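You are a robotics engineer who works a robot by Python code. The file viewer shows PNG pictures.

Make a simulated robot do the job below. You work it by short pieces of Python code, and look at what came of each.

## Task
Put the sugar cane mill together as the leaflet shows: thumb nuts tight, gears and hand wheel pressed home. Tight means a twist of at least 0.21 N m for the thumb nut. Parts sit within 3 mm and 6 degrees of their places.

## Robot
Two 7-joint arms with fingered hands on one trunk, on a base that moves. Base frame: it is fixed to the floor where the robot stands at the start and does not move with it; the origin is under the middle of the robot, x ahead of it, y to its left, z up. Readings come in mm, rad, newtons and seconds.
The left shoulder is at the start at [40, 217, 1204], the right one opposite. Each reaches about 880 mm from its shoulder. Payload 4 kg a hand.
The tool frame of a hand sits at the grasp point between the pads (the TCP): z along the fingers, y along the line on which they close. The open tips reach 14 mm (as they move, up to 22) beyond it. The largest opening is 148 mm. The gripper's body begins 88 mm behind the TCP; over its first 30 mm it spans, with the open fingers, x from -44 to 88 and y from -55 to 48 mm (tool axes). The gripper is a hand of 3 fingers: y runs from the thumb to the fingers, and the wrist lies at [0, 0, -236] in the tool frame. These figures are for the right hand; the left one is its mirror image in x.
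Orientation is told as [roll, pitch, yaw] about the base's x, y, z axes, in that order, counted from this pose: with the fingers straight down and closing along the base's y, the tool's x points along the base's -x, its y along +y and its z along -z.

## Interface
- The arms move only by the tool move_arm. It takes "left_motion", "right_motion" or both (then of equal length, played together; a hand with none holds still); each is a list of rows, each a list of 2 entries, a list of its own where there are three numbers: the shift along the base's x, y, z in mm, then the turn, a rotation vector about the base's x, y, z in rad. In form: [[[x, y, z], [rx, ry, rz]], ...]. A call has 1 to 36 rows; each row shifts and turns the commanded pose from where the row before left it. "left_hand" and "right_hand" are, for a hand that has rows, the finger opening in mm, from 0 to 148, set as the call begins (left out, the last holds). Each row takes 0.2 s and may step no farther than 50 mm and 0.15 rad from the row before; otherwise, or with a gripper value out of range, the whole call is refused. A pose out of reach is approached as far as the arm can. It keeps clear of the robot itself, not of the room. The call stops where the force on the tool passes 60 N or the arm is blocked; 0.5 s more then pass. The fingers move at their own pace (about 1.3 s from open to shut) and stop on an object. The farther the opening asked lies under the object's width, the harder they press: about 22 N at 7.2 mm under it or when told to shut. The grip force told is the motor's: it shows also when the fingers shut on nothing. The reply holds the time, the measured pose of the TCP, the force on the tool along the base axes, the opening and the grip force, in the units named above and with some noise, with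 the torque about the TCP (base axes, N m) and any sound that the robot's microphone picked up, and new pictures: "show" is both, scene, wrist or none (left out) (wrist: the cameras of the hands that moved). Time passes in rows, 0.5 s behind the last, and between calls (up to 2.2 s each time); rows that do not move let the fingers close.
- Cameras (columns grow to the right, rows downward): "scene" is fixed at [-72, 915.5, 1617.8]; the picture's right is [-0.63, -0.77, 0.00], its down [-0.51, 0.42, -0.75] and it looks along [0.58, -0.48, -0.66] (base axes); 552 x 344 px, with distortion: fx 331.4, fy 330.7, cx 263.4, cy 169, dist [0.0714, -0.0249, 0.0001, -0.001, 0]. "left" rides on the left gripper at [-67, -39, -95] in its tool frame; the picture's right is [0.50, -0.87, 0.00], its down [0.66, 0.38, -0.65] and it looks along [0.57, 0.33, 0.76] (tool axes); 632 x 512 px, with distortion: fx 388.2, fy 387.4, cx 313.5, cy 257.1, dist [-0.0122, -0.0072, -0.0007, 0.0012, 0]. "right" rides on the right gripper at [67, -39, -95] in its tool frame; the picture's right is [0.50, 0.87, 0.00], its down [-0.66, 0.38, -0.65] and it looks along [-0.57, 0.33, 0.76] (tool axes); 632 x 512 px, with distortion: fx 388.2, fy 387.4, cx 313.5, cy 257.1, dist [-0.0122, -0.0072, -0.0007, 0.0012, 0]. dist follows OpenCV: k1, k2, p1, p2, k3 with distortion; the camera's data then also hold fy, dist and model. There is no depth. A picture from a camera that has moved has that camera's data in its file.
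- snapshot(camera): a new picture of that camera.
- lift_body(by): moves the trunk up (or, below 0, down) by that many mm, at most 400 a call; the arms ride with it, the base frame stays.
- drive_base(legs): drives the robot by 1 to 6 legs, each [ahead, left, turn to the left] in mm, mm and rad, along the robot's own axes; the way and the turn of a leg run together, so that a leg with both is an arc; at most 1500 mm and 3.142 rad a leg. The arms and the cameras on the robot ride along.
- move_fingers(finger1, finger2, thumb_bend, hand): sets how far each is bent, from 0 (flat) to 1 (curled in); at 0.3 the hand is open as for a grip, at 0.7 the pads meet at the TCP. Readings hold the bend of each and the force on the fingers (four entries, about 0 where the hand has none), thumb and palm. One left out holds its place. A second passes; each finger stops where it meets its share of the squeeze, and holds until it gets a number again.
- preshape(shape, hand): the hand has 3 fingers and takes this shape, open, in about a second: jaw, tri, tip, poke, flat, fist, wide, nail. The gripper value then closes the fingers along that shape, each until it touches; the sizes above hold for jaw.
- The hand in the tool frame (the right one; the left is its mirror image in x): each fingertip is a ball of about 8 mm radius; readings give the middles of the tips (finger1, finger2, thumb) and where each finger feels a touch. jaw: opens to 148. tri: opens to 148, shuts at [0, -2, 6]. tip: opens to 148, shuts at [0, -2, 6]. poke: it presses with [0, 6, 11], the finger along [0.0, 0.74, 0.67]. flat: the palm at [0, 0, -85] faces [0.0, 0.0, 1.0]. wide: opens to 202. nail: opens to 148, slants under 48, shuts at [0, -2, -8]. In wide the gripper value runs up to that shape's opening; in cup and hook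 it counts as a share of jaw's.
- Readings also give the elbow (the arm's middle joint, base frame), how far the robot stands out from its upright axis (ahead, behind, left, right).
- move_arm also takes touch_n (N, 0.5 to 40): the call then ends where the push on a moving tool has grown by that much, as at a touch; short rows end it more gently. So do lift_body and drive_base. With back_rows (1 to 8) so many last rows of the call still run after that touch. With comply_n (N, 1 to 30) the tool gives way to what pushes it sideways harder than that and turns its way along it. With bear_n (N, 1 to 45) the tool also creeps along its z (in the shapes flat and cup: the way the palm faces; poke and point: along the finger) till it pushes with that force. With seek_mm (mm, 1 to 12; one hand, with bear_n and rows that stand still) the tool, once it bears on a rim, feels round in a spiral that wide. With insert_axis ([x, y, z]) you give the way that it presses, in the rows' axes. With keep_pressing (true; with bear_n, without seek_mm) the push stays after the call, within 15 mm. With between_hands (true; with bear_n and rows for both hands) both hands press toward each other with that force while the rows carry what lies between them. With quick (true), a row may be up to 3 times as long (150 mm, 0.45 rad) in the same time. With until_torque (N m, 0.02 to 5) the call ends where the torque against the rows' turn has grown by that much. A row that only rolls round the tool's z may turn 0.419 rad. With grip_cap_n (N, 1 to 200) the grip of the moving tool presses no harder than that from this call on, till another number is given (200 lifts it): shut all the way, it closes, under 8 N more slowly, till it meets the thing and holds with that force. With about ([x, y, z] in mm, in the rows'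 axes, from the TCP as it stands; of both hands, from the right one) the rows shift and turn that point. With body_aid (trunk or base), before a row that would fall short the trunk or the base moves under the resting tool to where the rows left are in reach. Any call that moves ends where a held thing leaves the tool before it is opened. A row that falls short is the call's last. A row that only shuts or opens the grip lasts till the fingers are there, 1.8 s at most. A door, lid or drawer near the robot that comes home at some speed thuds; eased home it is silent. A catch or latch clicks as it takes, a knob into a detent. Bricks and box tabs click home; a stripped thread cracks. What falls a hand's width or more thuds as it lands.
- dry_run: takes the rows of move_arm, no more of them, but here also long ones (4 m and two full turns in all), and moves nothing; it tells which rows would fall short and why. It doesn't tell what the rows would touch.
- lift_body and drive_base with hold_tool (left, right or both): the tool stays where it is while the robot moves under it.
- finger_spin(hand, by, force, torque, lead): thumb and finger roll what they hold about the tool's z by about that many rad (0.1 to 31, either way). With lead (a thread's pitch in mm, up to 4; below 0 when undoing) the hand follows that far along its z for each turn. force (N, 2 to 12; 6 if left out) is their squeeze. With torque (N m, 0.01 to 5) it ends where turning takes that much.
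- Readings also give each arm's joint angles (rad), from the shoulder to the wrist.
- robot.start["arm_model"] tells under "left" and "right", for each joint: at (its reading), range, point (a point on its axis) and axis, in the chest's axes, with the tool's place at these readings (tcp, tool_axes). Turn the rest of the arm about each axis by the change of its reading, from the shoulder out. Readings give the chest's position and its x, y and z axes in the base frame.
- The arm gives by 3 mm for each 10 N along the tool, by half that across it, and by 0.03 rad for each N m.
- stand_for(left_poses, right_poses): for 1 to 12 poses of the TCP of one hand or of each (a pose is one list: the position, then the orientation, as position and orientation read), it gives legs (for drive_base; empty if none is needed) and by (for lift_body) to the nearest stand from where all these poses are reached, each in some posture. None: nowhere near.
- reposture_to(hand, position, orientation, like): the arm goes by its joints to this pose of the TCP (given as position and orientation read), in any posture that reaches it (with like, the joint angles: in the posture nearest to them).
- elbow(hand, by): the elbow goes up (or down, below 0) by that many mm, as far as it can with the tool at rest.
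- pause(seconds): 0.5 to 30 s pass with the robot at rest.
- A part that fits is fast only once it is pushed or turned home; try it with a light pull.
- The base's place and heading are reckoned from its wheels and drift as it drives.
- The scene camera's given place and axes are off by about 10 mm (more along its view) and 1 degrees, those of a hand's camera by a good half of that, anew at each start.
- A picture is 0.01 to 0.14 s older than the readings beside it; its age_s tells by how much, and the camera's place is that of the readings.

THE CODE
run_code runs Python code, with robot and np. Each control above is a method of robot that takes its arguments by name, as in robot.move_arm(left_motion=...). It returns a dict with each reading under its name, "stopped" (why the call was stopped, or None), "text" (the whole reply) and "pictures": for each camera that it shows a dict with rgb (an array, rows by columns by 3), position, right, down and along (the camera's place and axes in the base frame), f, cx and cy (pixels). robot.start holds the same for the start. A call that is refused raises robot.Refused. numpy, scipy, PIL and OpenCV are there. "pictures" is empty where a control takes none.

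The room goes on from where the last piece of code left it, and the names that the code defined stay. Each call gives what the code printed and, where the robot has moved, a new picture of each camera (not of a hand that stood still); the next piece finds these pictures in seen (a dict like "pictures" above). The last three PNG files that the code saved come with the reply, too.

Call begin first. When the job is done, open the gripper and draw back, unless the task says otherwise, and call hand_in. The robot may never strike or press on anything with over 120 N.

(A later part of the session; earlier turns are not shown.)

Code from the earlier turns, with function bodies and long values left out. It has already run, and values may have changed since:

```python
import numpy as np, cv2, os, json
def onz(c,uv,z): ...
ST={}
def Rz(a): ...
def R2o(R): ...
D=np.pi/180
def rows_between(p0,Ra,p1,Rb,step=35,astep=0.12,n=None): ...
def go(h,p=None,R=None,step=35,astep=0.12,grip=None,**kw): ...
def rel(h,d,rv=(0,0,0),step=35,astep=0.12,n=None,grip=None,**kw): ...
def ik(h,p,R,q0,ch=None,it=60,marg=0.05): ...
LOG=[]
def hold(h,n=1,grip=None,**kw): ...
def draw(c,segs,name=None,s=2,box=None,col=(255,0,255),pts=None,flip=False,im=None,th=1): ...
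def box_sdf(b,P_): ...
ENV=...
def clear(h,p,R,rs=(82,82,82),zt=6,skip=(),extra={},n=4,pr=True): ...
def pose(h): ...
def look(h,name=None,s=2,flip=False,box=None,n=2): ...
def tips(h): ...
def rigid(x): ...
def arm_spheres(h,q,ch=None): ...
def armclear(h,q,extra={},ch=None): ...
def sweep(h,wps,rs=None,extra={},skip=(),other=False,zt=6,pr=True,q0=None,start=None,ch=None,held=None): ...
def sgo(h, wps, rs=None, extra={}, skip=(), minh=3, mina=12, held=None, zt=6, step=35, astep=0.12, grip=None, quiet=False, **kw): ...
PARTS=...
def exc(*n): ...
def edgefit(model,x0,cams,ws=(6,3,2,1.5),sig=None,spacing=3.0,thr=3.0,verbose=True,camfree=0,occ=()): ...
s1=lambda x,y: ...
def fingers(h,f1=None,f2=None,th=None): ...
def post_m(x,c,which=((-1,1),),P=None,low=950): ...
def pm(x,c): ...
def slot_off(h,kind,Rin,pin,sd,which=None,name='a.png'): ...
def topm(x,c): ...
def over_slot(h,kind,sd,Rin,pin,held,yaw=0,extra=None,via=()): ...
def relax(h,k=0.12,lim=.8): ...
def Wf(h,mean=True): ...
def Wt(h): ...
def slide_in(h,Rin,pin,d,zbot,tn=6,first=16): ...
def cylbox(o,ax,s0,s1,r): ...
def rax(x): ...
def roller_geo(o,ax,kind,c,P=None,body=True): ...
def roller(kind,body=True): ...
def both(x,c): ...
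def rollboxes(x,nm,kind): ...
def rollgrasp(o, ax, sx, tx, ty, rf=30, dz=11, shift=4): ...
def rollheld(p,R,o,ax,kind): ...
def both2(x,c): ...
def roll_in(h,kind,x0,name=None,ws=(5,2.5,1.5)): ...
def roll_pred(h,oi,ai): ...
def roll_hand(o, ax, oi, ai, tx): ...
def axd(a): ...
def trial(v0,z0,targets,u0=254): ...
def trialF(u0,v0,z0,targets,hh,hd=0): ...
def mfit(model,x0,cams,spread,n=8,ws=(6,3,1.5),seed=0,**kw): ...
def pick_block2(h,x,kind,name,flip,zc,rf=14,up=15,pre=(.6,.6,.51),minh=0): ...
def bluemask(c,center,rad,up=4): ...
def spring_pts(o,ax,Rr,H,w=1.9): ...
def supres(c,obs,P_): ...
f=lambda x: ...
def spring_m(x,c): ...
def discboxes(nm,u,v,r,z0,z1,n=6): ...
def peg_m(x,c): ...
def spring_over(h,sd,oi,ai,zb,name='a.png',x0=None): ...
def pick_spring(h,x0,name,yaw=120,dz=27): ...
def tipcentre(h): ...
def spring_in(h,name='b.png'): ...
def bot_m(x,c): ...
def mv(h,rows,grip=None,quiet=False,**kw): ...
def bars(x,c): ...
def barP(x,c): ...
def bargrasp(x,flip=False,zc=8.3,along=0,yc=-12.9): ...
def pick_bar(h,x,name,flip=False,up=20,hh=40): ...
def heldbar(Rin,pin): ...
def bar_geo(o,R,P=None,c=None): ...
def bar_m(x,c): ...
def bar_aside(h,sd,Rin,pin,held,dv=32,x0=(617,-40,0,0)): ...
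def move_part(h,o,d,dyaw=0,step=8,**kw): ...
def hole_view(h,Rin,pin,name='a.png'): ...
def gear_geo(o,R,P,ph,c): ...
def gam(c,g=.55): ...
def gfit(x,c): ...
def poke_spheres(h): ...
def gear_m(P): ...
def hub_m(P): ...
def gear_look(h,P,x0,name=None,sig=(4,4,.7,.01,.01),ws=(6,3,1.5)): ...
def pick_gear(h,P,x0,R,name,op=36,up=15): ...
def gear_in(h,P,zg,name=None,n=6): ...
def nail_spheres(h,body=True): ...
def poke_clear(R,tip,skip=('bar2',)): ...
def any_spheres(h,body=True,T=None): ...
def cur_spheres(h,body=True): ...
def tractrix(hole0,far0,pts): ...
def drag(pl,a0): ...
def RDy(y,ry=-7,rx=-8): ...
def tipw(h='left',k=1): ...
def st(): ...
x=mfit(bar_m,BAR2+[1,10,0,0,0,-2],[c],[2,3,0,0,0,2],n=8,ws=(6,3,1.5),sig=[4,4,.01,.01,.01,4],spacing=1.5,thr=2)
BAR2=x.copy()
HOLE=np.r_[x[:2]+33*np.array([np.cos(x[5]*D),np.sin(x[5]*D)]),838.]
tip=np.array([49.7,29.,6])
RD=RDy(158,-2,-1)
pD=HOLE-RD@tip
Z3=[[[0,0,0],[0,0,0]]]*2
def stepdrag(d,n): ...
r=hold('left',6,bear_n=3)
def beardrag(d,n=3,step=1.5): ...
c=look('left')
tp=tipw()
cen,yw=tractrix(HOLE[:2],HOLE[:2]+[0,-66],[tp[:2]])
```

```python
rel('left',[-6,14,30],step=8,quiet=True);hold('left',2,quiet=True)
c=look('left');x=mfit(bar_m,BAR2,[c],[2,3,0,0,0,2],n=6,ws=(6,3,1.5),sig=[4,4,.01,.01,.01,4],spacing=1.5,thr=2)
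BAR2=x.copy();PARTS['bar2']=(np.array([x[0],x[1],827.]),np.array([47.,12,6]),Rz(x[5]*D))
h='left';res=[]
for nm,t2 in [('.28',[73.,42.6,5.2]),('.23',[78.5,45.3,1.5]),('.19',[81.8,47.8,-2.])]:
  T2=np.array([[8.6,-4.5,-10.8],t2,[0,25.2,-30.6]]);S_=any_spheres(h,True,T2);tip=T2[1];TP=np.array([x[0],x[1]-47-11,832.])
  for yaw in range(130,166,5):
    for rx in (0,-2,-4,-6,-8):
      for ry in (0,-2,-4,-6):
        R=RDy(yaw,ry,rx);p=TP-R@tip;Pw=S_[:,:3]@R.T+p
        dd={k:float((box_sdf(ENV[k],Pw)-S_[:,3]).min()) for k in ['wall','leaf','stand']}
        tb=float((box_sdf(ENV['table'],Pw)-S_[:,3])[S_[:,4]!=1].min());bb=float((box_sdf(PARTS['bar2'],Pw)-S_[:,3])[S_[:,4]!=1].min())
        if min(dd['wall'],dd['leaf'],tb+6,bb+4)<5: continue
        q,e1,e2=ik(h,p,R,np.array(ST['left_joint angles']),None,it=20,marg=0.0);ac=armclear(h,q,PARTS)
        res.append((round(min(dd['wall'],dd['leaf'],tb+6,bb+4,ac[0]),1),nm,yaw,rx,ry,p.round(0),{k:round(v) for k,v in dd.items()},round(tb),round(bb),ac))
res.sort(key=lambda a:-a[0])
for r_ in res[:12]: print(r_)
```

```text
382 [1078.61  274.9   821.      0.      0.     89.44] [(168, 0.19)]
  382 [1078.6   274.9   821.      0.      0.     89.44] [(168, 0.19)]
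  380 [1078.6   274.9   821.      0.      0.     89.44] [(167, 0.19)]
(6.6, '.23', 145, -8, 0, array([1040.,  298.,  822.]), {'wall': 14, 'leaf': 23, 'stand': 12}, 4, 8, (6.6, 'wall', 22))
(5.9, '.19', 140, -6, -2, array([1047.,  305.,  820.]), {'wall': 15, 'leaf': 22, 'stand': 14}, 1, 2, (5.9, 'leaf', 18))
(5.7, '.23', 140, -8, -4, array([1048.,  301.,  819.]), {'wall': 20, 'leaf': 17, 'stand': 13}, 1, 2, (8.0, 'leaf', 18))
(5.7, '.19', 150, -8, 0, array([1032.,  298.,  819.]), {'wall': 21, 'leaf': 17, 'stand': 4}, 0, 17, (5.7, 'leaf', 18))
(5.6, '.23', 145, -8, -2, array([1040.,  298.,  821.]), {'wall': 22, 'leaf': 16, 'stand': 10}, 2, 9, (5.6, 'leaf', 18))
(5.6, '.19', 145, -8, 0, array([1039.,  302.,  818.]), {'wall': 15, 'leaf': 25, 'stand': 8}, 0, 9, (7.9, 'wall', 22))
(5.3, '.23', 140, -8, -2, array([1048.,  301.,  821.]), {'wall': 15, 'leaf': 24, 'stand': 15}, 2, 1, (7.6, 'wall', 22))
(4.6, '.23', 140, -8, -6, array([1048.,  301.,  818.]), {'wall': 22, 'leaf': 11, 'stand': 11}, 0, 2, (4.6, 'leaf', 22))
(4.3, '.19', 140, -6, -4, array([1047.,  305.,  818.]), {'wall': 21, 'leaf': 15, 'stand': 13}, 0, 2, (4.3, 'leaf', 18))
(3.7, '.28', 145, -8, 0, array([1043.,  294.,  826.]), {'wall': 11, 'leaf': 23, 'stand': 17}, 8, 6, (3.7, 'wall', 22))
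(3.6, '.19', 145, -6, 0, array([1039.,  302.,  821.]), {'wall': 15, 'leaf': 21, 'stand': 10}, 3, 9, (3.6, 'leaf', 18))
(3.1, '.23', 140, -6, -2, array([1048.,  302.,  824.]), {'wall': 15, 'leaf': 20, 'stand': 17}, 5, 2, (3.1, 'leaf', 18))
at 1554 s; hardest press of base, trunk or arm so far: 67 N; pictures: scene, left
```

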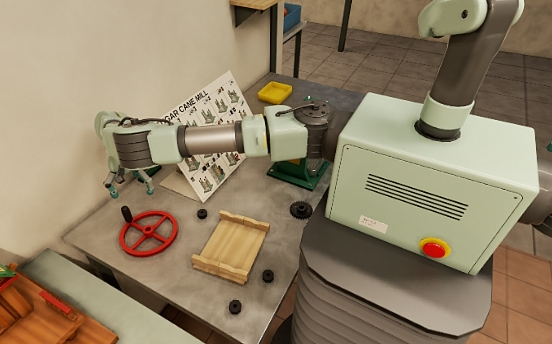

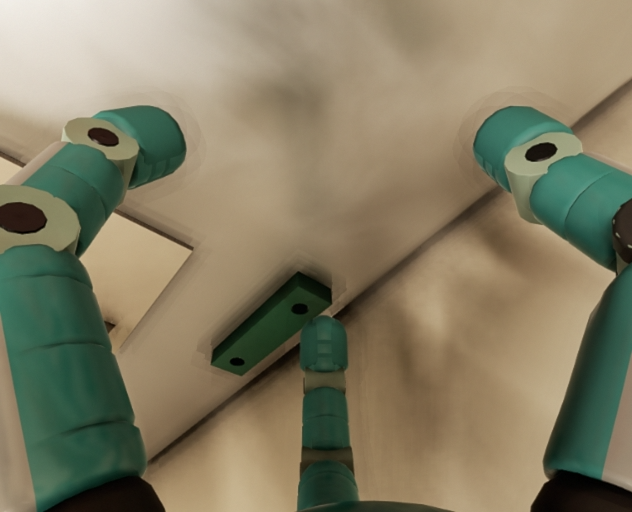

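```python
fingers('left',.55,.27,.8);fingers('left',.55,.27,.95);fingers('left',.8,.27,.95);hold('left',3,quiet=True,grip_cap_n=10);tips('left');print(ST['left_fingertips'])
RD=RDy(142,-3,-6.5);tip=np.array(ST['left_fingertips'][1])
HOLE=np.r_[x[:2]-33*np.array([np.cos(x[5]*D),np.sin(x[5]*D)]),838.];pD=HOLE-RD@tip;print(HOLE,pD)
r=sgo('left',[(pD+[-3,30,24],RD),(pD+[0,0,10],RD)],extra=exc('bar2'),step=10,touch_n=5,mina=9);hold('left',2,quiet=True)
if not r['stopped']:
    r=rel('left',[0,0,-7],step=1,touch_n=4)
    for i in range(10):
        mv('left',rows_between(np.zeros(3),np.eye(3),[0,0,-.8],np.eye(3),n=1)+Z3,quiet=True)
        if ST['left_finger forces'][1]>1.8: break
    st()
c=look('left')
draw(c,bar_m(BAR2,c)[0],'a.png',s=3,box=(170,200,450,462))
```

```text
tips r [35.5 81.8  3.8] z [ 6.1  4.8 -3.2] bend [0.55, 0.3, 0.75] {}
  tips r [35.5 86.1 25. ] z [  6.1   4.1 -31.4] bend [0.55, 0.27, 0.97] {}
  tips r [ 6.3 86.1 25.3] z [ -8.5   4.1 -35. ] bend [0.79, 0.27, 0.96] {}
  tips r [ 7.8 86.1 24.9] z [ -7.9   4.1 -30.5] bend [0.8, 0.27, 0.95] {}
[[6.6, -4.1, -7.9], [74.5, 43.2, 4.1], [-0.3, 24.9, -30.5]]
[1078.283  241.905  838.   ] [1046.002  321.574  831.352]
l t=1563 p=[1045.9  321.8  841.4] o=[  3.3   6.2 142.1] F=[-0.4 -0.1 -0.6] T=[-0.05  0.    0.01] gap=22.4 gf=0.1 ff=[0.  0.  0.1 0. ] q=[ 1.84  2.13 -2.13  1.09 -1.84  1.32  1.08]
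  arm clear (14.3, 'leaf', 22)
l t=1566 p=[1045.8  321.9  834.3] o=[  3.3   6.2 142.1] F=[ 0.2  1.  -0.3] T=[0.01 0.02 0.02] gap=22.5 gf=0.1 ff=[0.1 0.  0.  0.1] q=[ 1.87  2.12 -2.15  1.07 -1.84  1.3   1.08]
tip [1077.6  243.2  836.6] F [ 0.3 -0.1  2.3] ff 2.6 tl [74.0, 42.4, 4.3] [74.8, 39.2, 9.6]
at 1572 s; hardest press of base, trunk or arm so far: 67 N; pictures: scene, left, a.png
```

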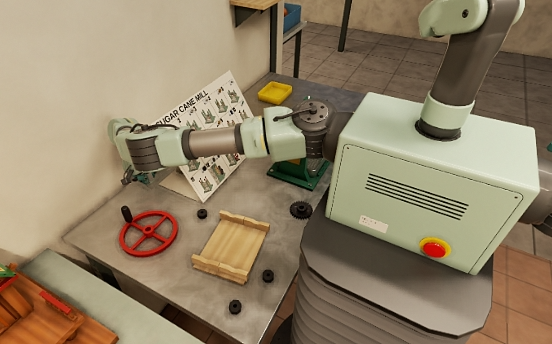

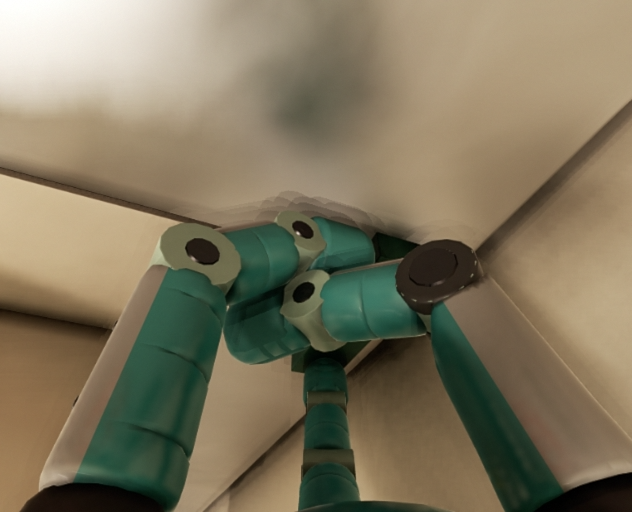

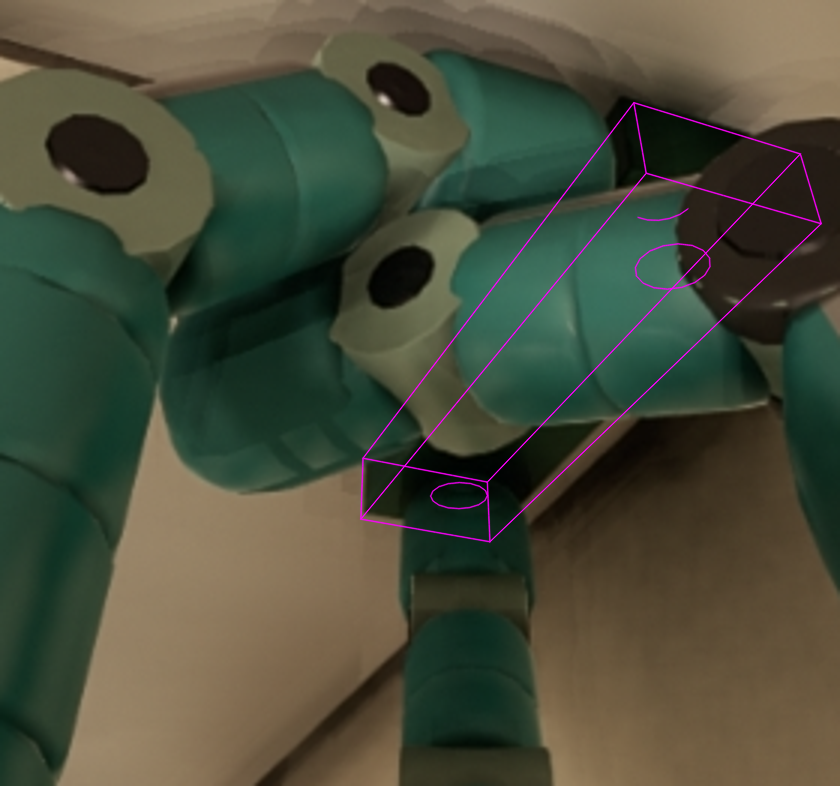

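```python
stepdrag([1,8,0],2);stepdrag([0,11,0],3)
c=look('left');tp=tipw()
draw(c,bar_m(np.r_[tp[0]-1,tp[1]+33,821,0,0,92],c)[0],'a.png',s=3,box=(200,200,480,462))
```

```text
tip [1078.5  251.8  837.3] F [-1.  -0.5  3.9] ff 3.9 tl [73.6, 42.4, 4.5] [73.0, 42.3, 11.3]
tip [1078.7  255.4  839.2] F [-0.1  0.7  1.9] ff 1.5 tl [75.8, 46.9, 2.6] [75.1, 46.5, 9.9]
tip [1077.2  268.7  837.9] F [ 1.6 -0.1  2.4] ff 2.5 tl [73.1, 45.9, 3.4] [71.9, 45.5, 10.0]
tip [1077.2  278.8  838.4] F [-0.  -0.1  2.7] ff 1.6 tl [73.9, 46.6, 3.1] [74.2, 46.0, 9.6]
tip [1078.7  291.   837.3] F [ 0.3 -0.9  2.6] ff 2.5 tl [73.9, 44.9, 4.6] [72.8, 43.5, 10.1]
at 1585 s; hardest press of base, trunk or arm so far: 67 N; pictures: scene, left, a.png
```

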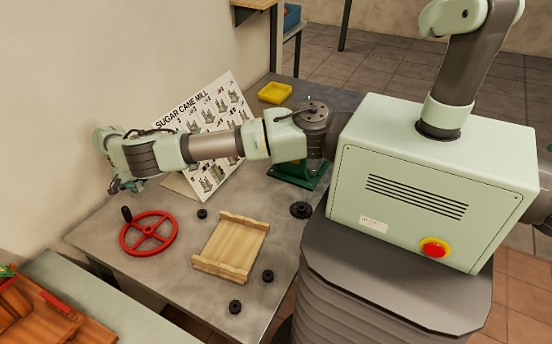

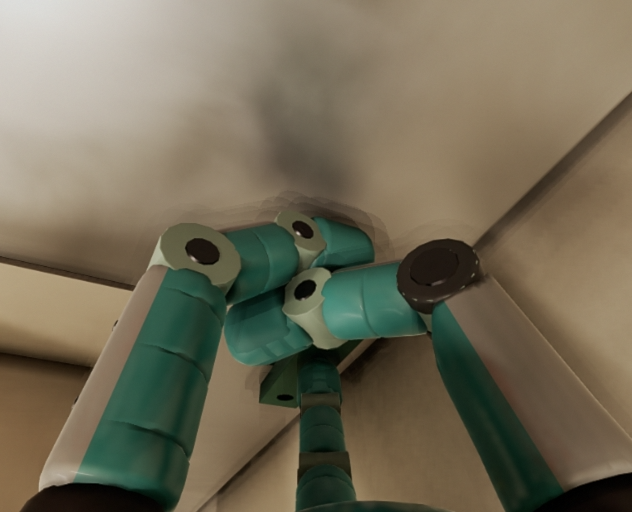

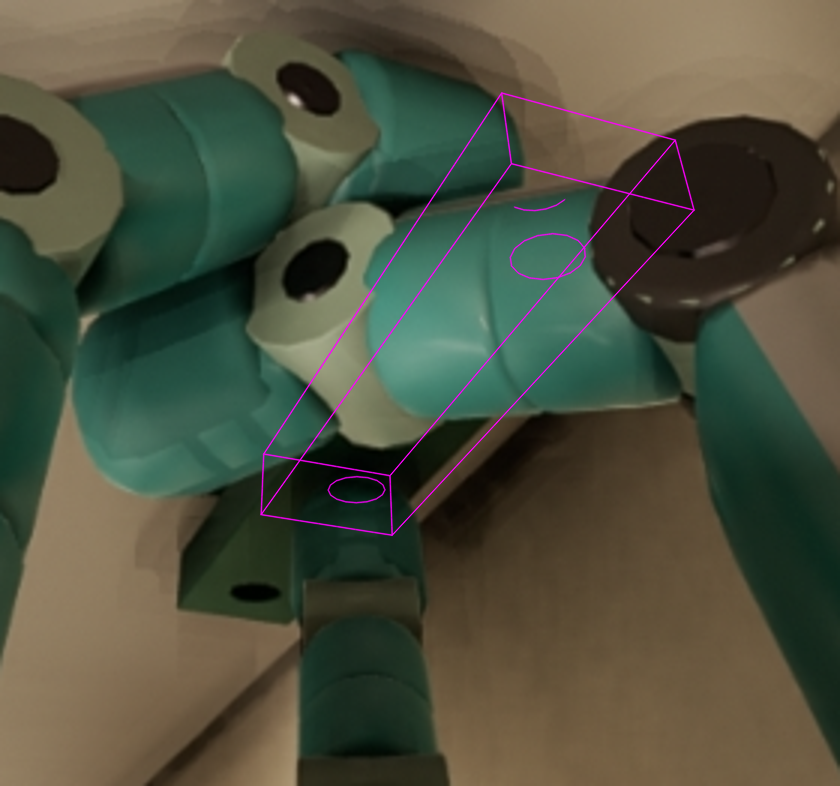

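```python
c=LOG[-1];fh=onz(c,(200+255/3,200+593/3),832.3);print(fh)
rel('left',[0,0,16],step=5,quiet=True);hold('left',2,quiet=True);c=look('left')
x=mfit(bar_m,np.r_[fh[0],fh[1]+33,821,0,0,90],[c,LOG[-2]],[1,2,0,0,0,1],n=6,ws=(4,2,1.5),sig=[4,4,.01,.01,.01,3],spacing=1.5,thr=2)
draw(c,bar_m(x,c)[0],'a.png',s=3,box=(200,200,480,462))
q=ST['left_joint angles'];print(arm_spheres('left',q).round(0)[[0,6,12,16,17,18,19,20,21,22]])
```

```text
[1078.003  243.972  832.3  ]
  184 [1077.22  277.32  821.      0.      0.     91.12] [(39, 0.44), (74, 0.33)]
  184 [1077.23  277.32  821.      0.      0.     91.12] [(39, 0.44), (74, 0.33)]
  183 [1077.22  277.34  821.      0.      0.     91.11] [(39, 0.46), (74, 0.33)]
[[ 566.  364. 1216.   62.]
 [ 755.  471. 1183.   62.]
 [ 904.  465. 1136.   51.]
 [ 962.  436. 1112.   51.]
 [ 976.  429. 1106.   51.]
 [ 991.  422. 1100.   51.]
 [1005.  415. 1094.   51.]
 [1020.  408. 1088.   51.]
 [1034.  401. 1082.   51.]
 [1034.  401. 1082.   62.]]
at 1587 s; hardest press of base, trunk or arm so far: 67 N; pictures: scene, left, a.png
```

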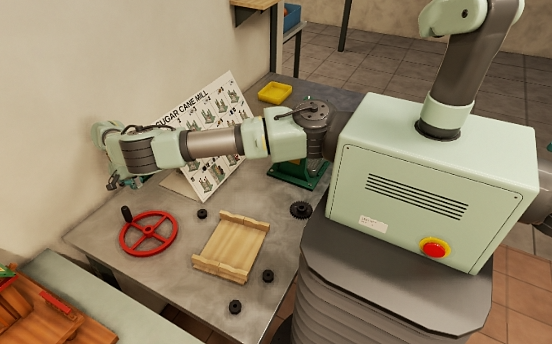

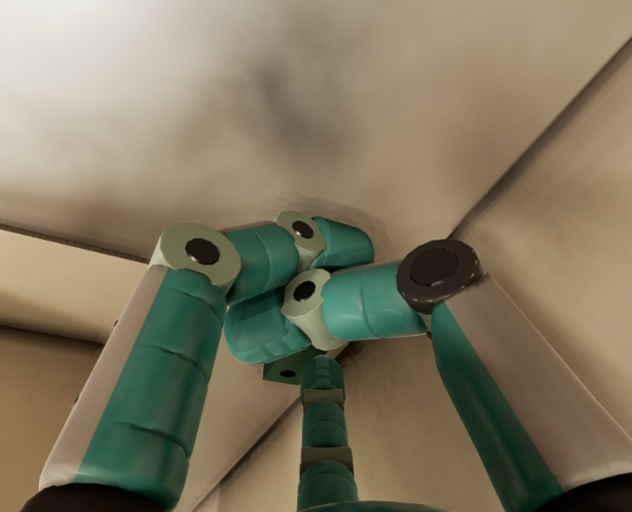

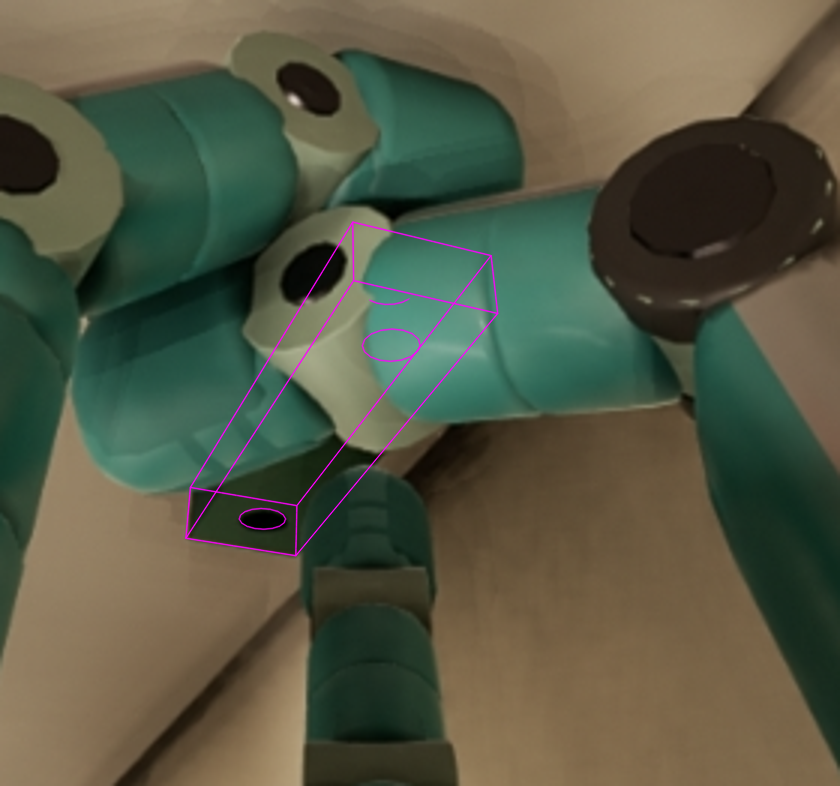

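```python
BAR2=x.copy();PARTS['bar2']=(np.array([x[0],x[1],827.]),np.array([47.,12,6]),Rz(x[5]*D))
h='left';res=[]
for nm,t1,t2 in [('curl .27',[8.6,-4.5,-10.8],[74.5,43.2,4.1]),('spread .27',[-95.,55,-14],[74.5,43.2,4.1]),('spread .23',[-95.,55,-14],[78.5,45.3,1.5])]:
  T2=np.array([t1,t2,[0,25.2,-30.6]]);S_=any_spheres(h,True,T2);tip=T2[1];TP=np.array([x[0]+1,x[1]-47-11,833.5]);rs_=[]
  for yaw in range(135,166,5):
    for rx in (-6,-8,-10,-12,-14):
      for ry in (0,-2,-4):
        R=RDy(yaw,ry,rx);p=TP-R@tip;Pw=S_[:,:3]@R.T+p
        dd={k:float((box_sdf(ENV[k],Pw)-S_[:,3]).min()) for k in ['wall','leaf','stand']}
        tb=float((box_sdf(ENV['table'],Pw)-S_[:,3])[S_[:,4]!=1].min());bb=float((box_sdf(PARTS['bar2'],Pw)-S_[:,3])[S_[:,4]!=1].min())
        if min(dd['wall'],dd['leaf'],tb+8,bb+6)<5: continue
        q,e1,e2=ik(h,p,R,np.array(ST['left_joint angles']),None,it=20,marg=0.0);ac=armclear(h,q,PARTS)
        rs_.append((round(min(dd['wall'],dd['leaf'],tb+8,bb+6,dd['stand']+8,ac[0]),1),nm,yaw,rx,ry,p.round(0),{k:round(v) for k,v in dd.items()},round(tb),round(bb),ac))
  rs_.sort(key=lambda a:-a[0])
  for r_ in rs_[:5]: print(r_)
```

```text
(11.2, 'curl .27', 150, -12, 0, array([1035.,  293.,  822.]), {'wall': 19, 'leaf': 24, 'stand': 9}, 3, 11, (11.8, 'wall', 22))
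(10.9, 'curl .27', 145, -10, -2, array([1042.,  297.,  823.]), {'wall': 20, 'leaf': 20, 'stand': 13}, 4, 5, (11.2, 'leaf', 19))
(10.1, 'curl .27', 150, -12, -2, array([1035.,  293.,  821.]), {'wall': 22, 'leaf': 18, 'stand': 7}, 2, 12, (11.1, 'leaf', 22))
(9.9, 'curl .27', 155, -12, 0, array([1029.,  289.,  823.]), {'wall': 22, 'leaf': 17, 'stand': 5}, 4, 18, (9.9, 'leaf', 22))
(9.5, 'curl .27', 145, -12, -2, array([1042.,  296.,  820.]), {'wall': 20, 'leaf': 25, 'stand': 10}, 2, 5, (13.5, 'wall', 22))
(10.8, 'spread .27', 155, -14, 0, array([1029.,  289.,  820.]), {'wall': 22, 'leaf': 22, 'stand': 3}, 7, 21, (15.6, 'leaf', 22))
(10.2, 'spread .27', 150, -12, 0, array([1035.,  293.,  822.]), {'wall': 19, 'leaf': 24, 'stand': 2}, 6, 17, (11.8, 'wall', 22))
(9.9, 'spread .27', 155, -12, 0, array([1029.,  289.,  823.]), {'wall': 22, 'leaf': 17, 'stand': 5}, 9, 23, (9.9, 'leaf', 22))
(8.7, 'spread .27', 150, -10, 0, array([1035.,  294.,  825.]), {'wall': 19, 'leaf': 19, 'stand': 5}, 9, 20, (8.7, 'leaf', 18))
(8.4, 'spread .27', 160, -14, 0, array([1023.,  284.,  821.]), {'wall': 22, 'leaf': 15, 'stand': 6}, 10, 28, (8.4, 'leaf', 22))
(9.7, 'spread .23', 155, -12, 0, array([1026.,  292.,  820.]), {'wall': 22, 'leaf': 18, 'stand': 2}, 6, 23, (10.6, 'leaf', 22))
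(9.6, 'spread .23', 150, -10, 0, array([1033.,  297.,  821.]), {'wall': 21, 'leaf': 20, 'stand': 2}, 6, 19, (11.2, 'leaf', 19))
(8.9, 'spread .23', 160, -14, 0, array([1020.,  287.,  818.]), {'wall': 22, 'leaf': 16, 'stand': 3}, 7, 29, (8.9, 'leaf', 22))
(7.9, 'spread .23', 140, -8, -2, array([1047.,  304.,  822.]), {'wall': 15, 'leaf': 24, 'stand': 11}, 0, 13, (7.9, 'wall', 22))
(7.4, 'spread .23', 155, -14, 0, array([1026.,  292.,  817.]), {'wall': 22, 'leaf': 23, 'stand': -1}, 3, 21, (16.5, 'leaf', 22))
at 1587 s; hardest press of base, trunk or arm so far: 67 N; pictures: none, as the robot has not moved
```

```python
RD=RDy(148,-.8,-11.5);tip=np.array(ST['left_fingertips'][1]);TP=np.array([x[0]+1.5,x[1]-47-12,833.5]);pD=TP-RD@tip;print(pD)
r=sgo('left',[(pD+[0,50,22],RD),(pD+[0,20,20],RD)],extra=PARTS,step=8,touch_n=5,mina=9)
if not r['stopped']: r=sgo('left',[(pD+[0,0,18],RD)],extra=PARTS,step=3,touch_n=4,mina=9)
hold('left',2,quiet=True);st()
c=look('left')
draw(c,bar_m(BAR2,c)[0],'a.png',s=3,box=(200,150,480,412))
c2=look('scene','b.png',s=5,box=(70,70,250,210))
```

```text
[1038.72   292.519  822.222]
l t=1591 p=[1038.7  312.3  842.4] o=[  9.7   6.6 148.3] F=[-0.6  0.6 -0.3] T=[-0.01 -0.03  0.02] gap=21.7 gf=0.1 ff=[0.1 0.1 0.1 0. ] q=[ 1.89  2.14 -2.12  1.05 -1.77  1.34  1.09]
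  arm clear (12.6, 'wall', 22)
l t=1593 p=[1038.9  292.6  840.3] o=[  9.2   6.9 148.8] F=[-0.3 -0.2 -0.5] T=[ 0.   -0.01 -0.02] gap=22.0 gf=0.0 ff=[0.1 0.1 0.  0.1] q=[ 1.9   2.12 -2.14  1.07 -1.78  1.32  1.16]
  arm clear (10.4, 'leaf', 22)
tip [1079.1  218.5  851.6] F [-0.1  0.4  0.3] ff 0.1 tl [73.6, 42.4, 4.3] 0
at 1594 s; hardest press of base, trunk or arm so far: 67 N; pictures: scene, left, a.png, b.png
```

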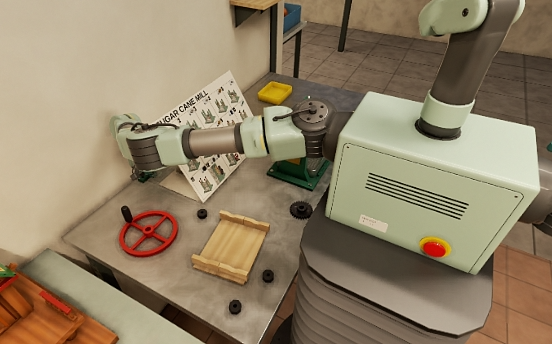

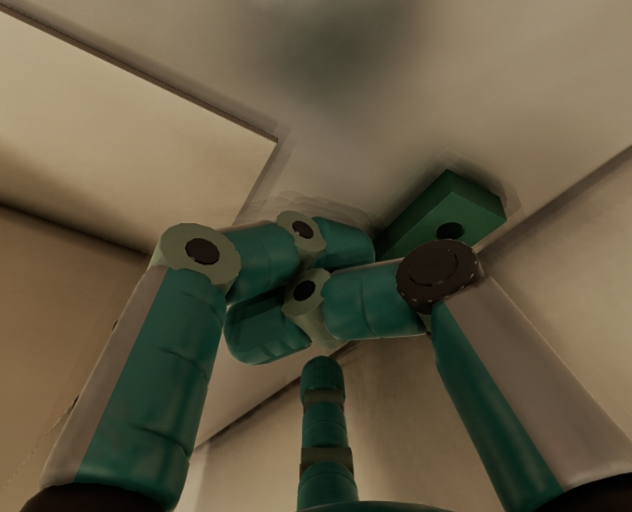

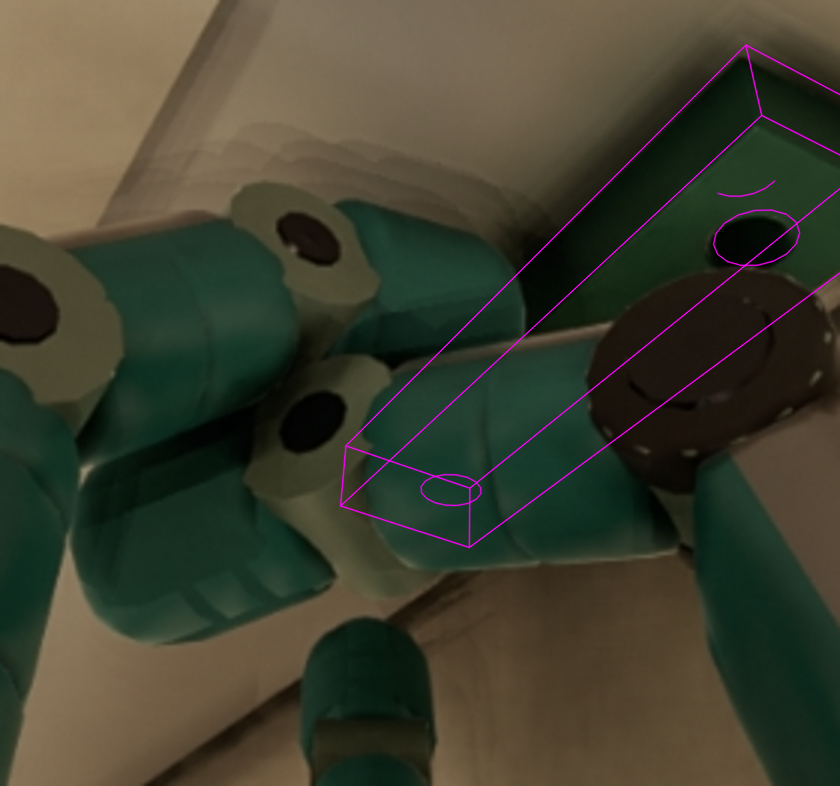

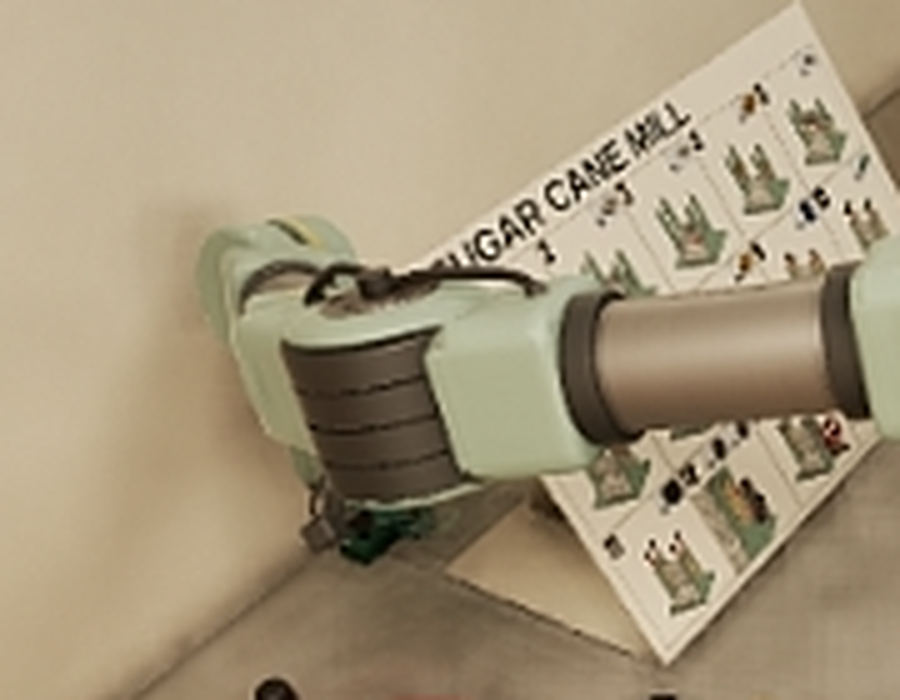

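```python
r=rel('left',[0,0,-18],step=1.5,touch_n=4);hold('left',2,quiet=True);st();print(ST['left_finger forces'])
if not r['stopped']:
    stepdrag([.5,10,0],4)
c=look('left');tp=tipw()
xx=np.r_[tp[0]-2,tp[1]+55,821,0,0,91]
draw(c,bar_m(xx,c)[0],'a.png',s=2.5,box=(220,100,560,412))
```

```text
l t=1597 p=[1038.8  292.6  821.9] o=[  9.2   6.9 148.8] F=[-0.5 -1.1  0.4] T=[-0.   -0.01  0.02] gap=21.7 gf=0.1 ff=[0. 0. 0. 0.] q=[ 1.96  2.11 -2.22  1.03 -1.77  1.28  1.15]
tip [1079.   218.6  833.2] F [-0.4 -0.1 -0.2] ff 0.0 tl [73.6, 42.4, 4.3] 0
[0.0, 0.0, 0.1, 0.1, 0.1, 0.0]
tip [1078.2  227.3  832.3] F [0.2 0.1 0.6] ff 0.9 tl [72.9, 43.9, 5.5] [68.2, 38.3, 4.9]
tip [1079.9  237.   832.9] F [0.2 0.  0.3] ff 0.0 tl [74.0, 43.5, 4.9] 0
tip [1080.8  246.   834.3] F [-0.5 -0.8  0.1] ff 0.2 tl [74.8, 44.4, 4.0] 0
tip [1082.1  256.4  833.7] F [ 0.5 -0.3  0.1] ff 0.0 tl [74.9, 43.3, 4.3] 0
at 1609 s; hardest press of base, trunk or arm so far: 67 N; pictures: scene, left, a.png
```

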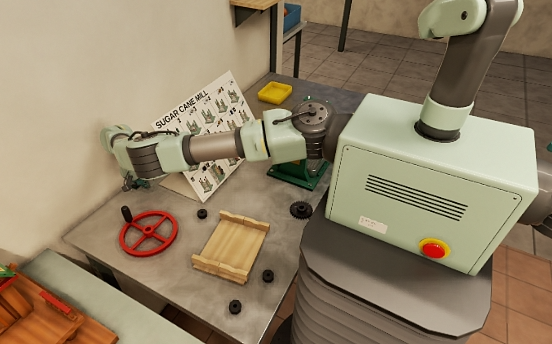

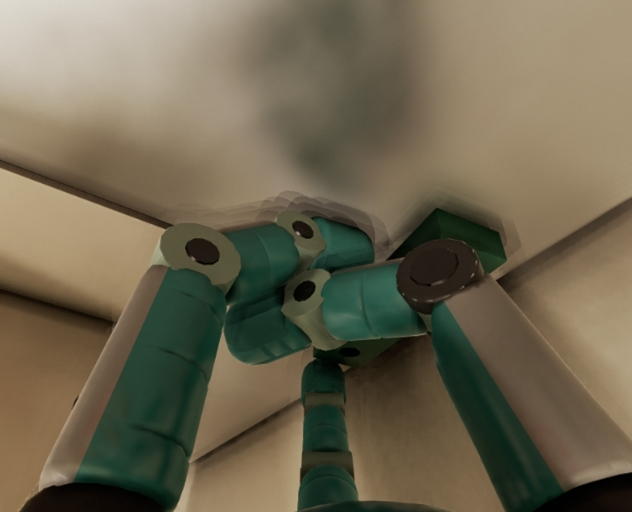

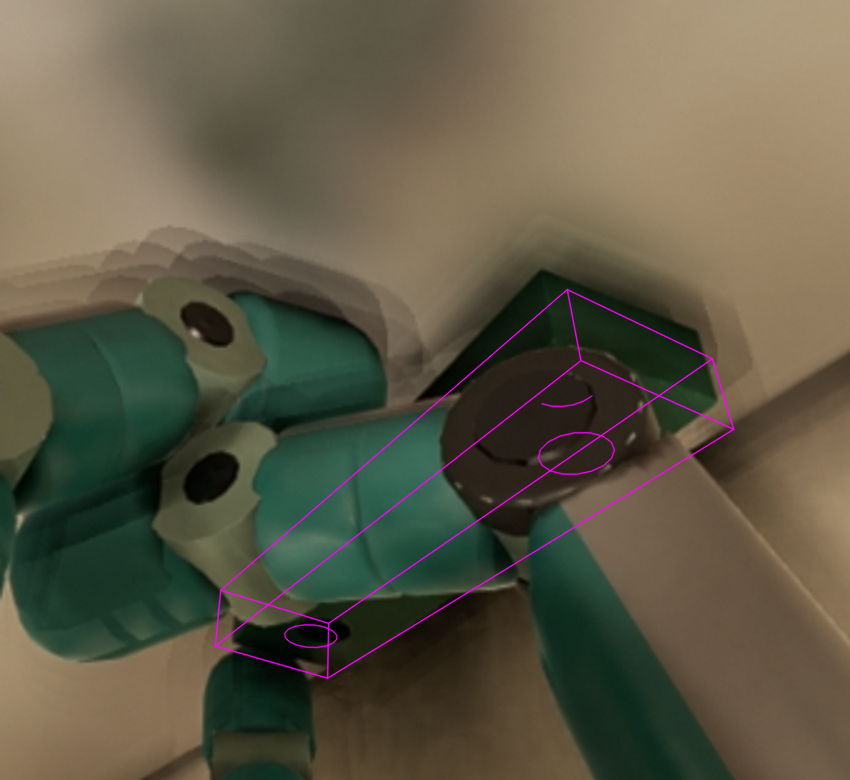

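```python
def fitbar(x0,name='a.png'):
    c=look('left');x=mfit(bar_m,x0,[c],[2,2,0,0,0,3],n=8,ws=(6,3,1.5),sig=[4,4,.01,.01,.01,5],spacing=1.5,thr=2)
    draw(c,bar_m(x,c)[0],name,s=2.5,box=(220,100,560,412));o,Rb=rigid(x);print('tip in bar',(Rb.T@(tipw()-o)).round(1));return x
x=fitbar(np.r_[1079,313,821,0,0,95])
def pushbar(d,dyaw):
    tp=tipw();p,R=pose('left');Rr=Rz(dyaw*D);pn=Rr@(p-tp)+tp+np.r_[d,0]
    return sgo('left',[(pn,Rr@R)],extra=exc('bar2'),skip=('table',),step=2,astep=.02,mina=9,quiet=True)
pushbar([-1,25],8);hold('left',2,quiet=True);st()
x=fitbar(x+[-3,25,0,0,0,3],'b.png')
```

```text
133 [1078.25  314.5   821.      0.      0.     95.06] [(77, 0.33)]
  115 [1078.32  313.24  821.      0.      0.     95.24] [(86, 0.5)]
  109 [1078.31  313.24  821.      0.      0.     95.23] [(85, 0.53)]
tip in bar [-58.4   1.4  12.6]
tip [1079.9  281.4  833.6] F [0.6 0.1 0.7] ff 0.0 tl [73.8, 43.4, 3.9] 0
  165 [1076.99  338.8   821.      0.      0.     97.98] [(79, 0.23)]
  148 [1077.05  338.83  821.      0.      0.     97.95] [(80, 0.29)]
  147 [1075.85  338.72  821.      0.      0.     99.7 ] [(84, 0.32)]
tip in bar [-57.5   5.   12.7]
at 1613 s; hardest press of base, trunk or arm so far: 67 N; pictures: scene, left, a.png, b.png
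```

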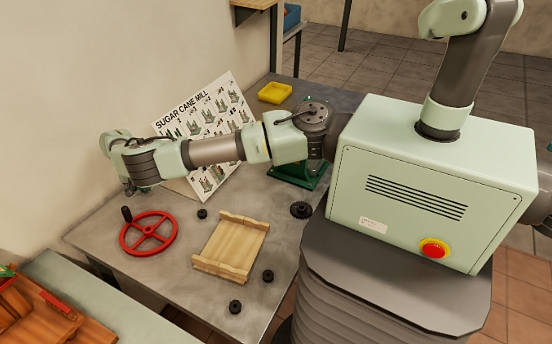

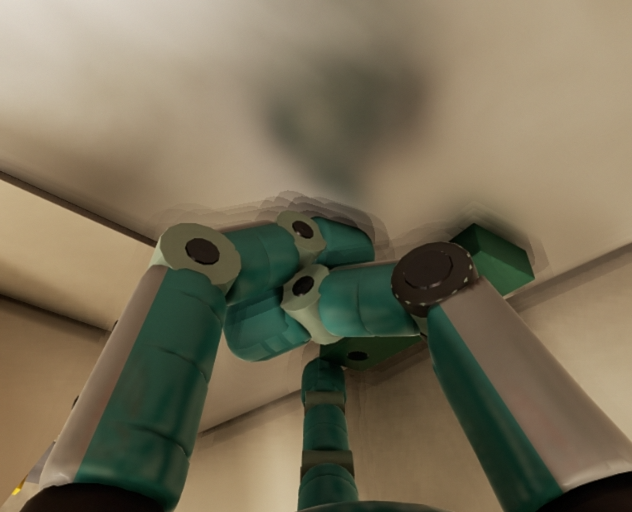

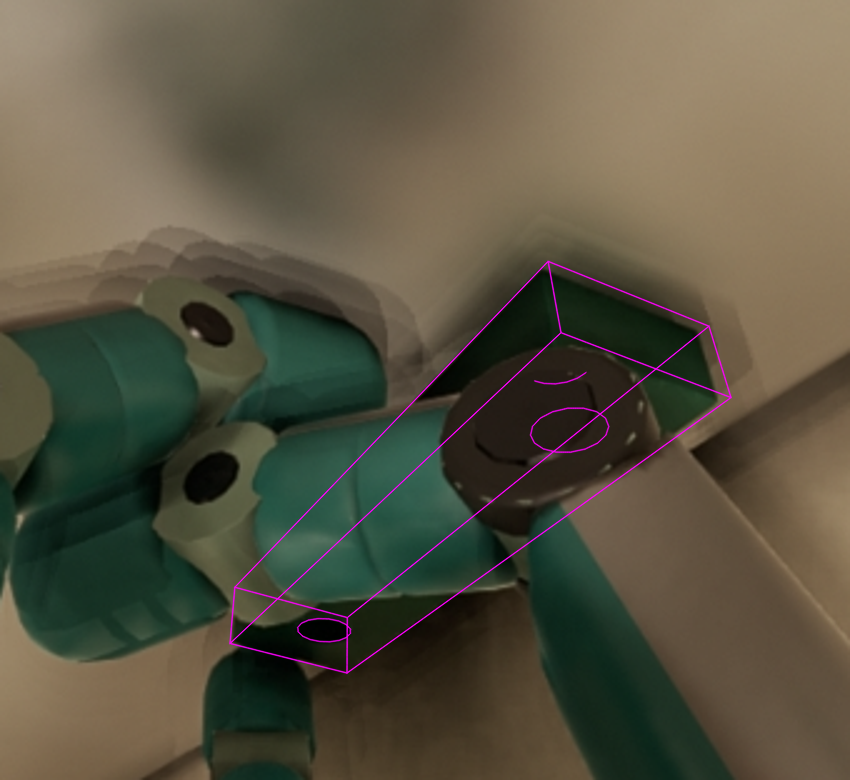

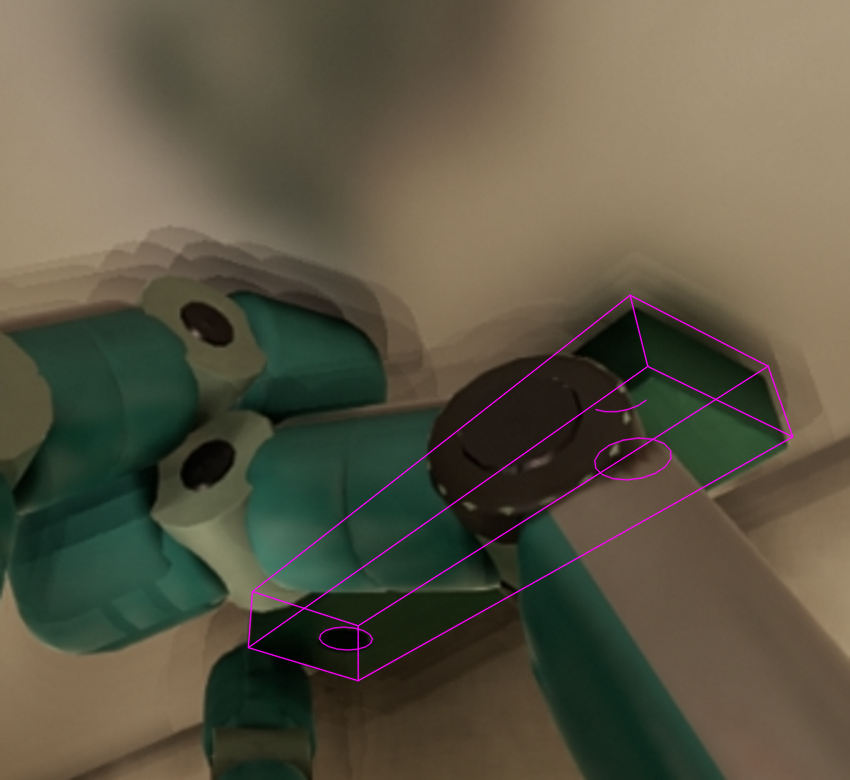

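```python
pushbar([0,-3],0);pushbar([6,1],0);pushbar([-1,22],4);hold('left',2,quiet=True);st()
x=fitbar(x+[-3,20,0,0,0,6],'a.png')
```

```text
tip [1085.8  301.5  834.3] F [-0.3  0.5  0.2] ff 0.0 tl [74.4, 42.7, 3.4] 0
  110 [1077.47  360.97  821.      0.      0.    106.14] [(75, 0.43)]
  107 [1070.63  358.81  821.      0.      0.    104.49] [(65, 0.36)]
  93 [1076.27  359.22  821.      0.      0.    105.75] [(64, 0.44)]
tip in bar [-59.7   8.5  13.3]
at 1619 s; hardest press of base, trunk or arm so far: 67 N; pictures: scene, left, a.png
```

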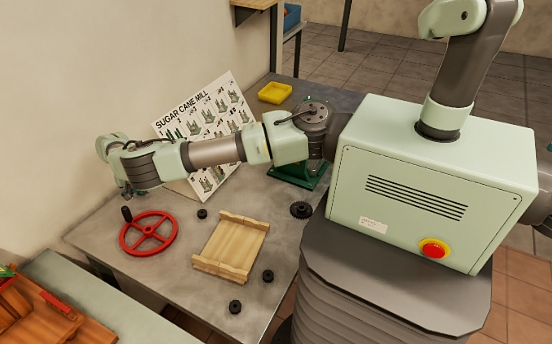

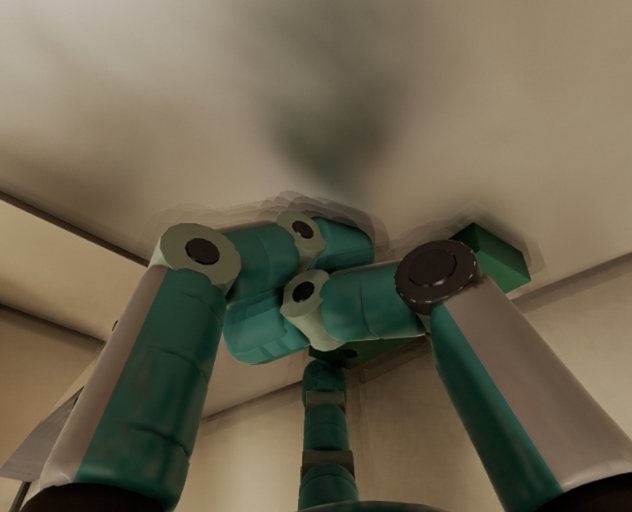

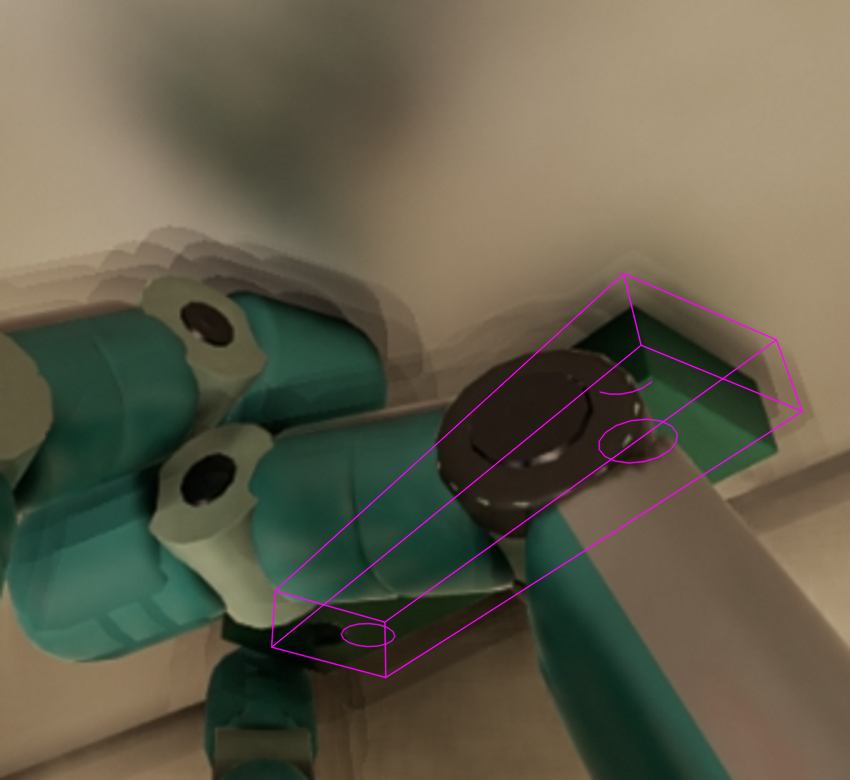

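```python
c=LOG[-1];P=lambda a,b,z:onz(c,(220+a/2.5,100+b/2.5),z)
a,b,fh=P(635,308,821),P(757,378,821),P(322,635,832.3);print(a,b,fh)
fr=(a+b)/2;d=(fr-fh)[:2];print(np.linalg.norm(d));d/=np.linalg.norm(d);x0=np.r_[(fr[:2]-47*d+fh[:2]+33*d)/2,821,0,0,np.degrees(np.arctan2(d[1],d[0]))];print(x0)
x=edgefit(bar_m,x0,[c],ws=(3,2,1.5),sig=[2,2,.01,.01,.01,2],spacing=1.5,thr=2);o,Rb=rigid(x);print('tip in bar',(Rb.T@(tipw()-o)).round(1))
draw(c,bar_m(x,c)[0],'a.png',s=2.5,box=(220,100,560,412))
```

```text
[1059.216  400.432  821.   ] [1081.453  404.102  821.   ] [1081.902  323.028  832.3  ]
80.07860993268164
[1077.129  355.721  821.       0.       0.      98.306]
fit [1076.07  355.67  821.      0.      0.     97.62] n/med px [(83, 0.21)]
tip in bar [-55.2  -2.6  13.3]
at 1619 s; hardest press of base, trunk or arm so far: 67 N; pictures: a.png
```

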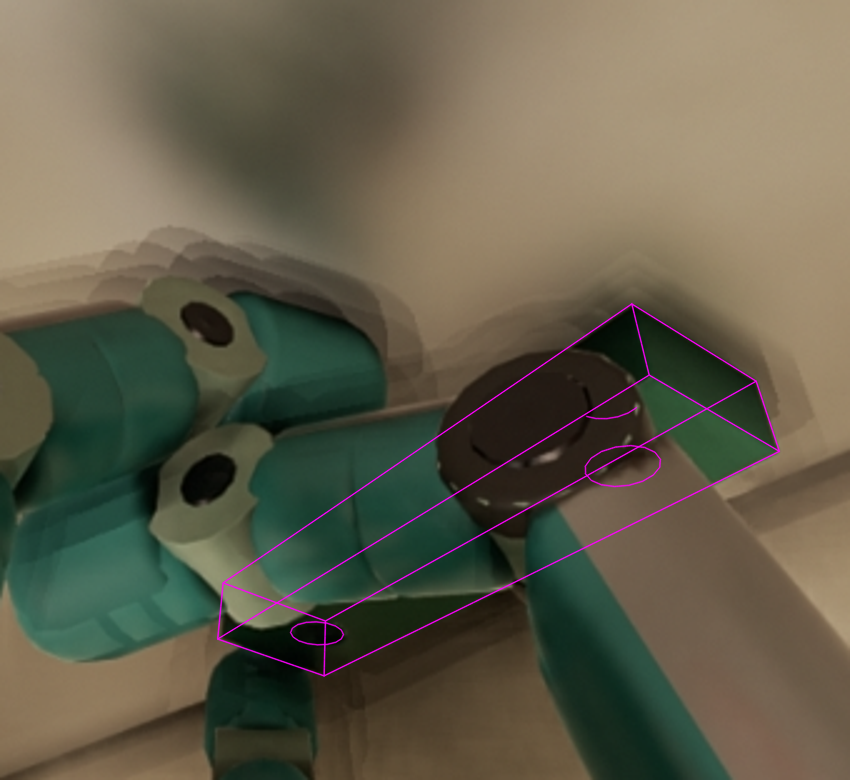

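```python
pushbar([0,22],2);hold('left',2,quiet=True);st()
c=look('left');x=mfit(bar_m,x+[-3,21,0,0,0,4],[c],[1,1,0,0,0,2],n=8,ws=(4,2,1.5),sig=[3,3,.01,.01,.01,3],spacing=1.5,thr=2);o,Rb=rigid(x);print('tip in bar',(Rb.T@(tipw()-o)).round(1))
draw(c,bar_m(x,c)[0],'a.png',s=2.5,box=(220,100,560,412))
```

```text
hand (-4.4, 'whandle', 'cam', 1.0) arm (29.6, 'wall', 22) other 506 
every row is in reach
Traceback (most recent call last):
  File "code281", line 1, in <module>
    pushbar([0,22],2);hold('left',2,quiet=True);st()
    ~~~~~~~^^^^^^^^^^
  File "code278", line 7, in pushbar
    return sgo('left',[(pn,Rr@R)],extra=exc('bar2'),skip=('table',),step=2,astep=.02,mina=9,quiet=True)
  File "code70", line 50, in sgo
    sweep(h,wps,rs,extra,skip,True,zt,held=held);print(t);raise Abort('path not clear')
                                                          ^^^^^^^^^^^^^^^^^^^^^^^^^^^^^
Abort: path not clear
at 1619 s; hardest press of base, trunk or arm so far: 67 N; pictures: scene
```

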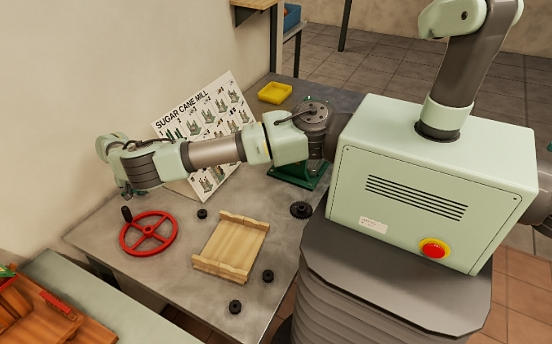

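```python
tp=tipw();tl=np.array(ST['left_fingertips'][1]);print(clear.__name__,(R2o(pose('left')[1])/D).round(1))
RD=RDy(160,-2,-3)
r=sgo('left',[(tp+[0,-1,-1.5]-RD@tl,RD),(tp+[0,22,-1.5]-RD@tl,RD)],extra=exc('bar2'),skip=('table',),step=2,astep=.02,mina=9)
hold('left',2,quiet=True);st()
c=look('left');x=mfit(bar_m,x+[-3,21,0,0,0,4],[c],[1,1,0,0,0,2],n=8,ws=(4,2,1.5),sig=[3,3,.01,.01,.01,3],spacing=1.5,thr=2);o,Rb=rigid(x);print('tip in bar',(Rb.T@(tipw()-o)).round(1))
draw(c,bar_m(x,c)[0],'a.png',s=2.5,box=(220,100,560,412))
```

```text
clear [  9.3   6.6 161. ]
l t=1624 p=[1030.6  388.7  830.9] o=[  2.1   2.9 160. ] F=[ 0.3 -0.6  0.2] T=[ 0.   -0.01 -0.04] gap=21.6 gf=0.4 ff=[0.  0.4 0.  0.1] q=[ 1.78  2.21 -2.13  1.11 -1.84  1.31  1.34]
  arm clear (26.6, 'wall', 22)
tip [1085.5  323.4  832.5] F [-0.1  0.6 -0.1] ff 0.3 tl [73.9, 42.5, 3.7] 0
  144 [1072.83  376.09  821.      0.      0.     99.35] [(82, 0.32)]
  129 [1072.07  376.07  821.      0.      0.    100.26] [(80, 0.37)]
  105 [1073.2   376.16  821.      0.      0.     99.99] [(77, 0.48)]
tip in bar [-54.3  -3.9  11.4]
at 1625 s; hardest press of base, trunk or arm so far: 67 N; pictures: scene, left, a.png
```

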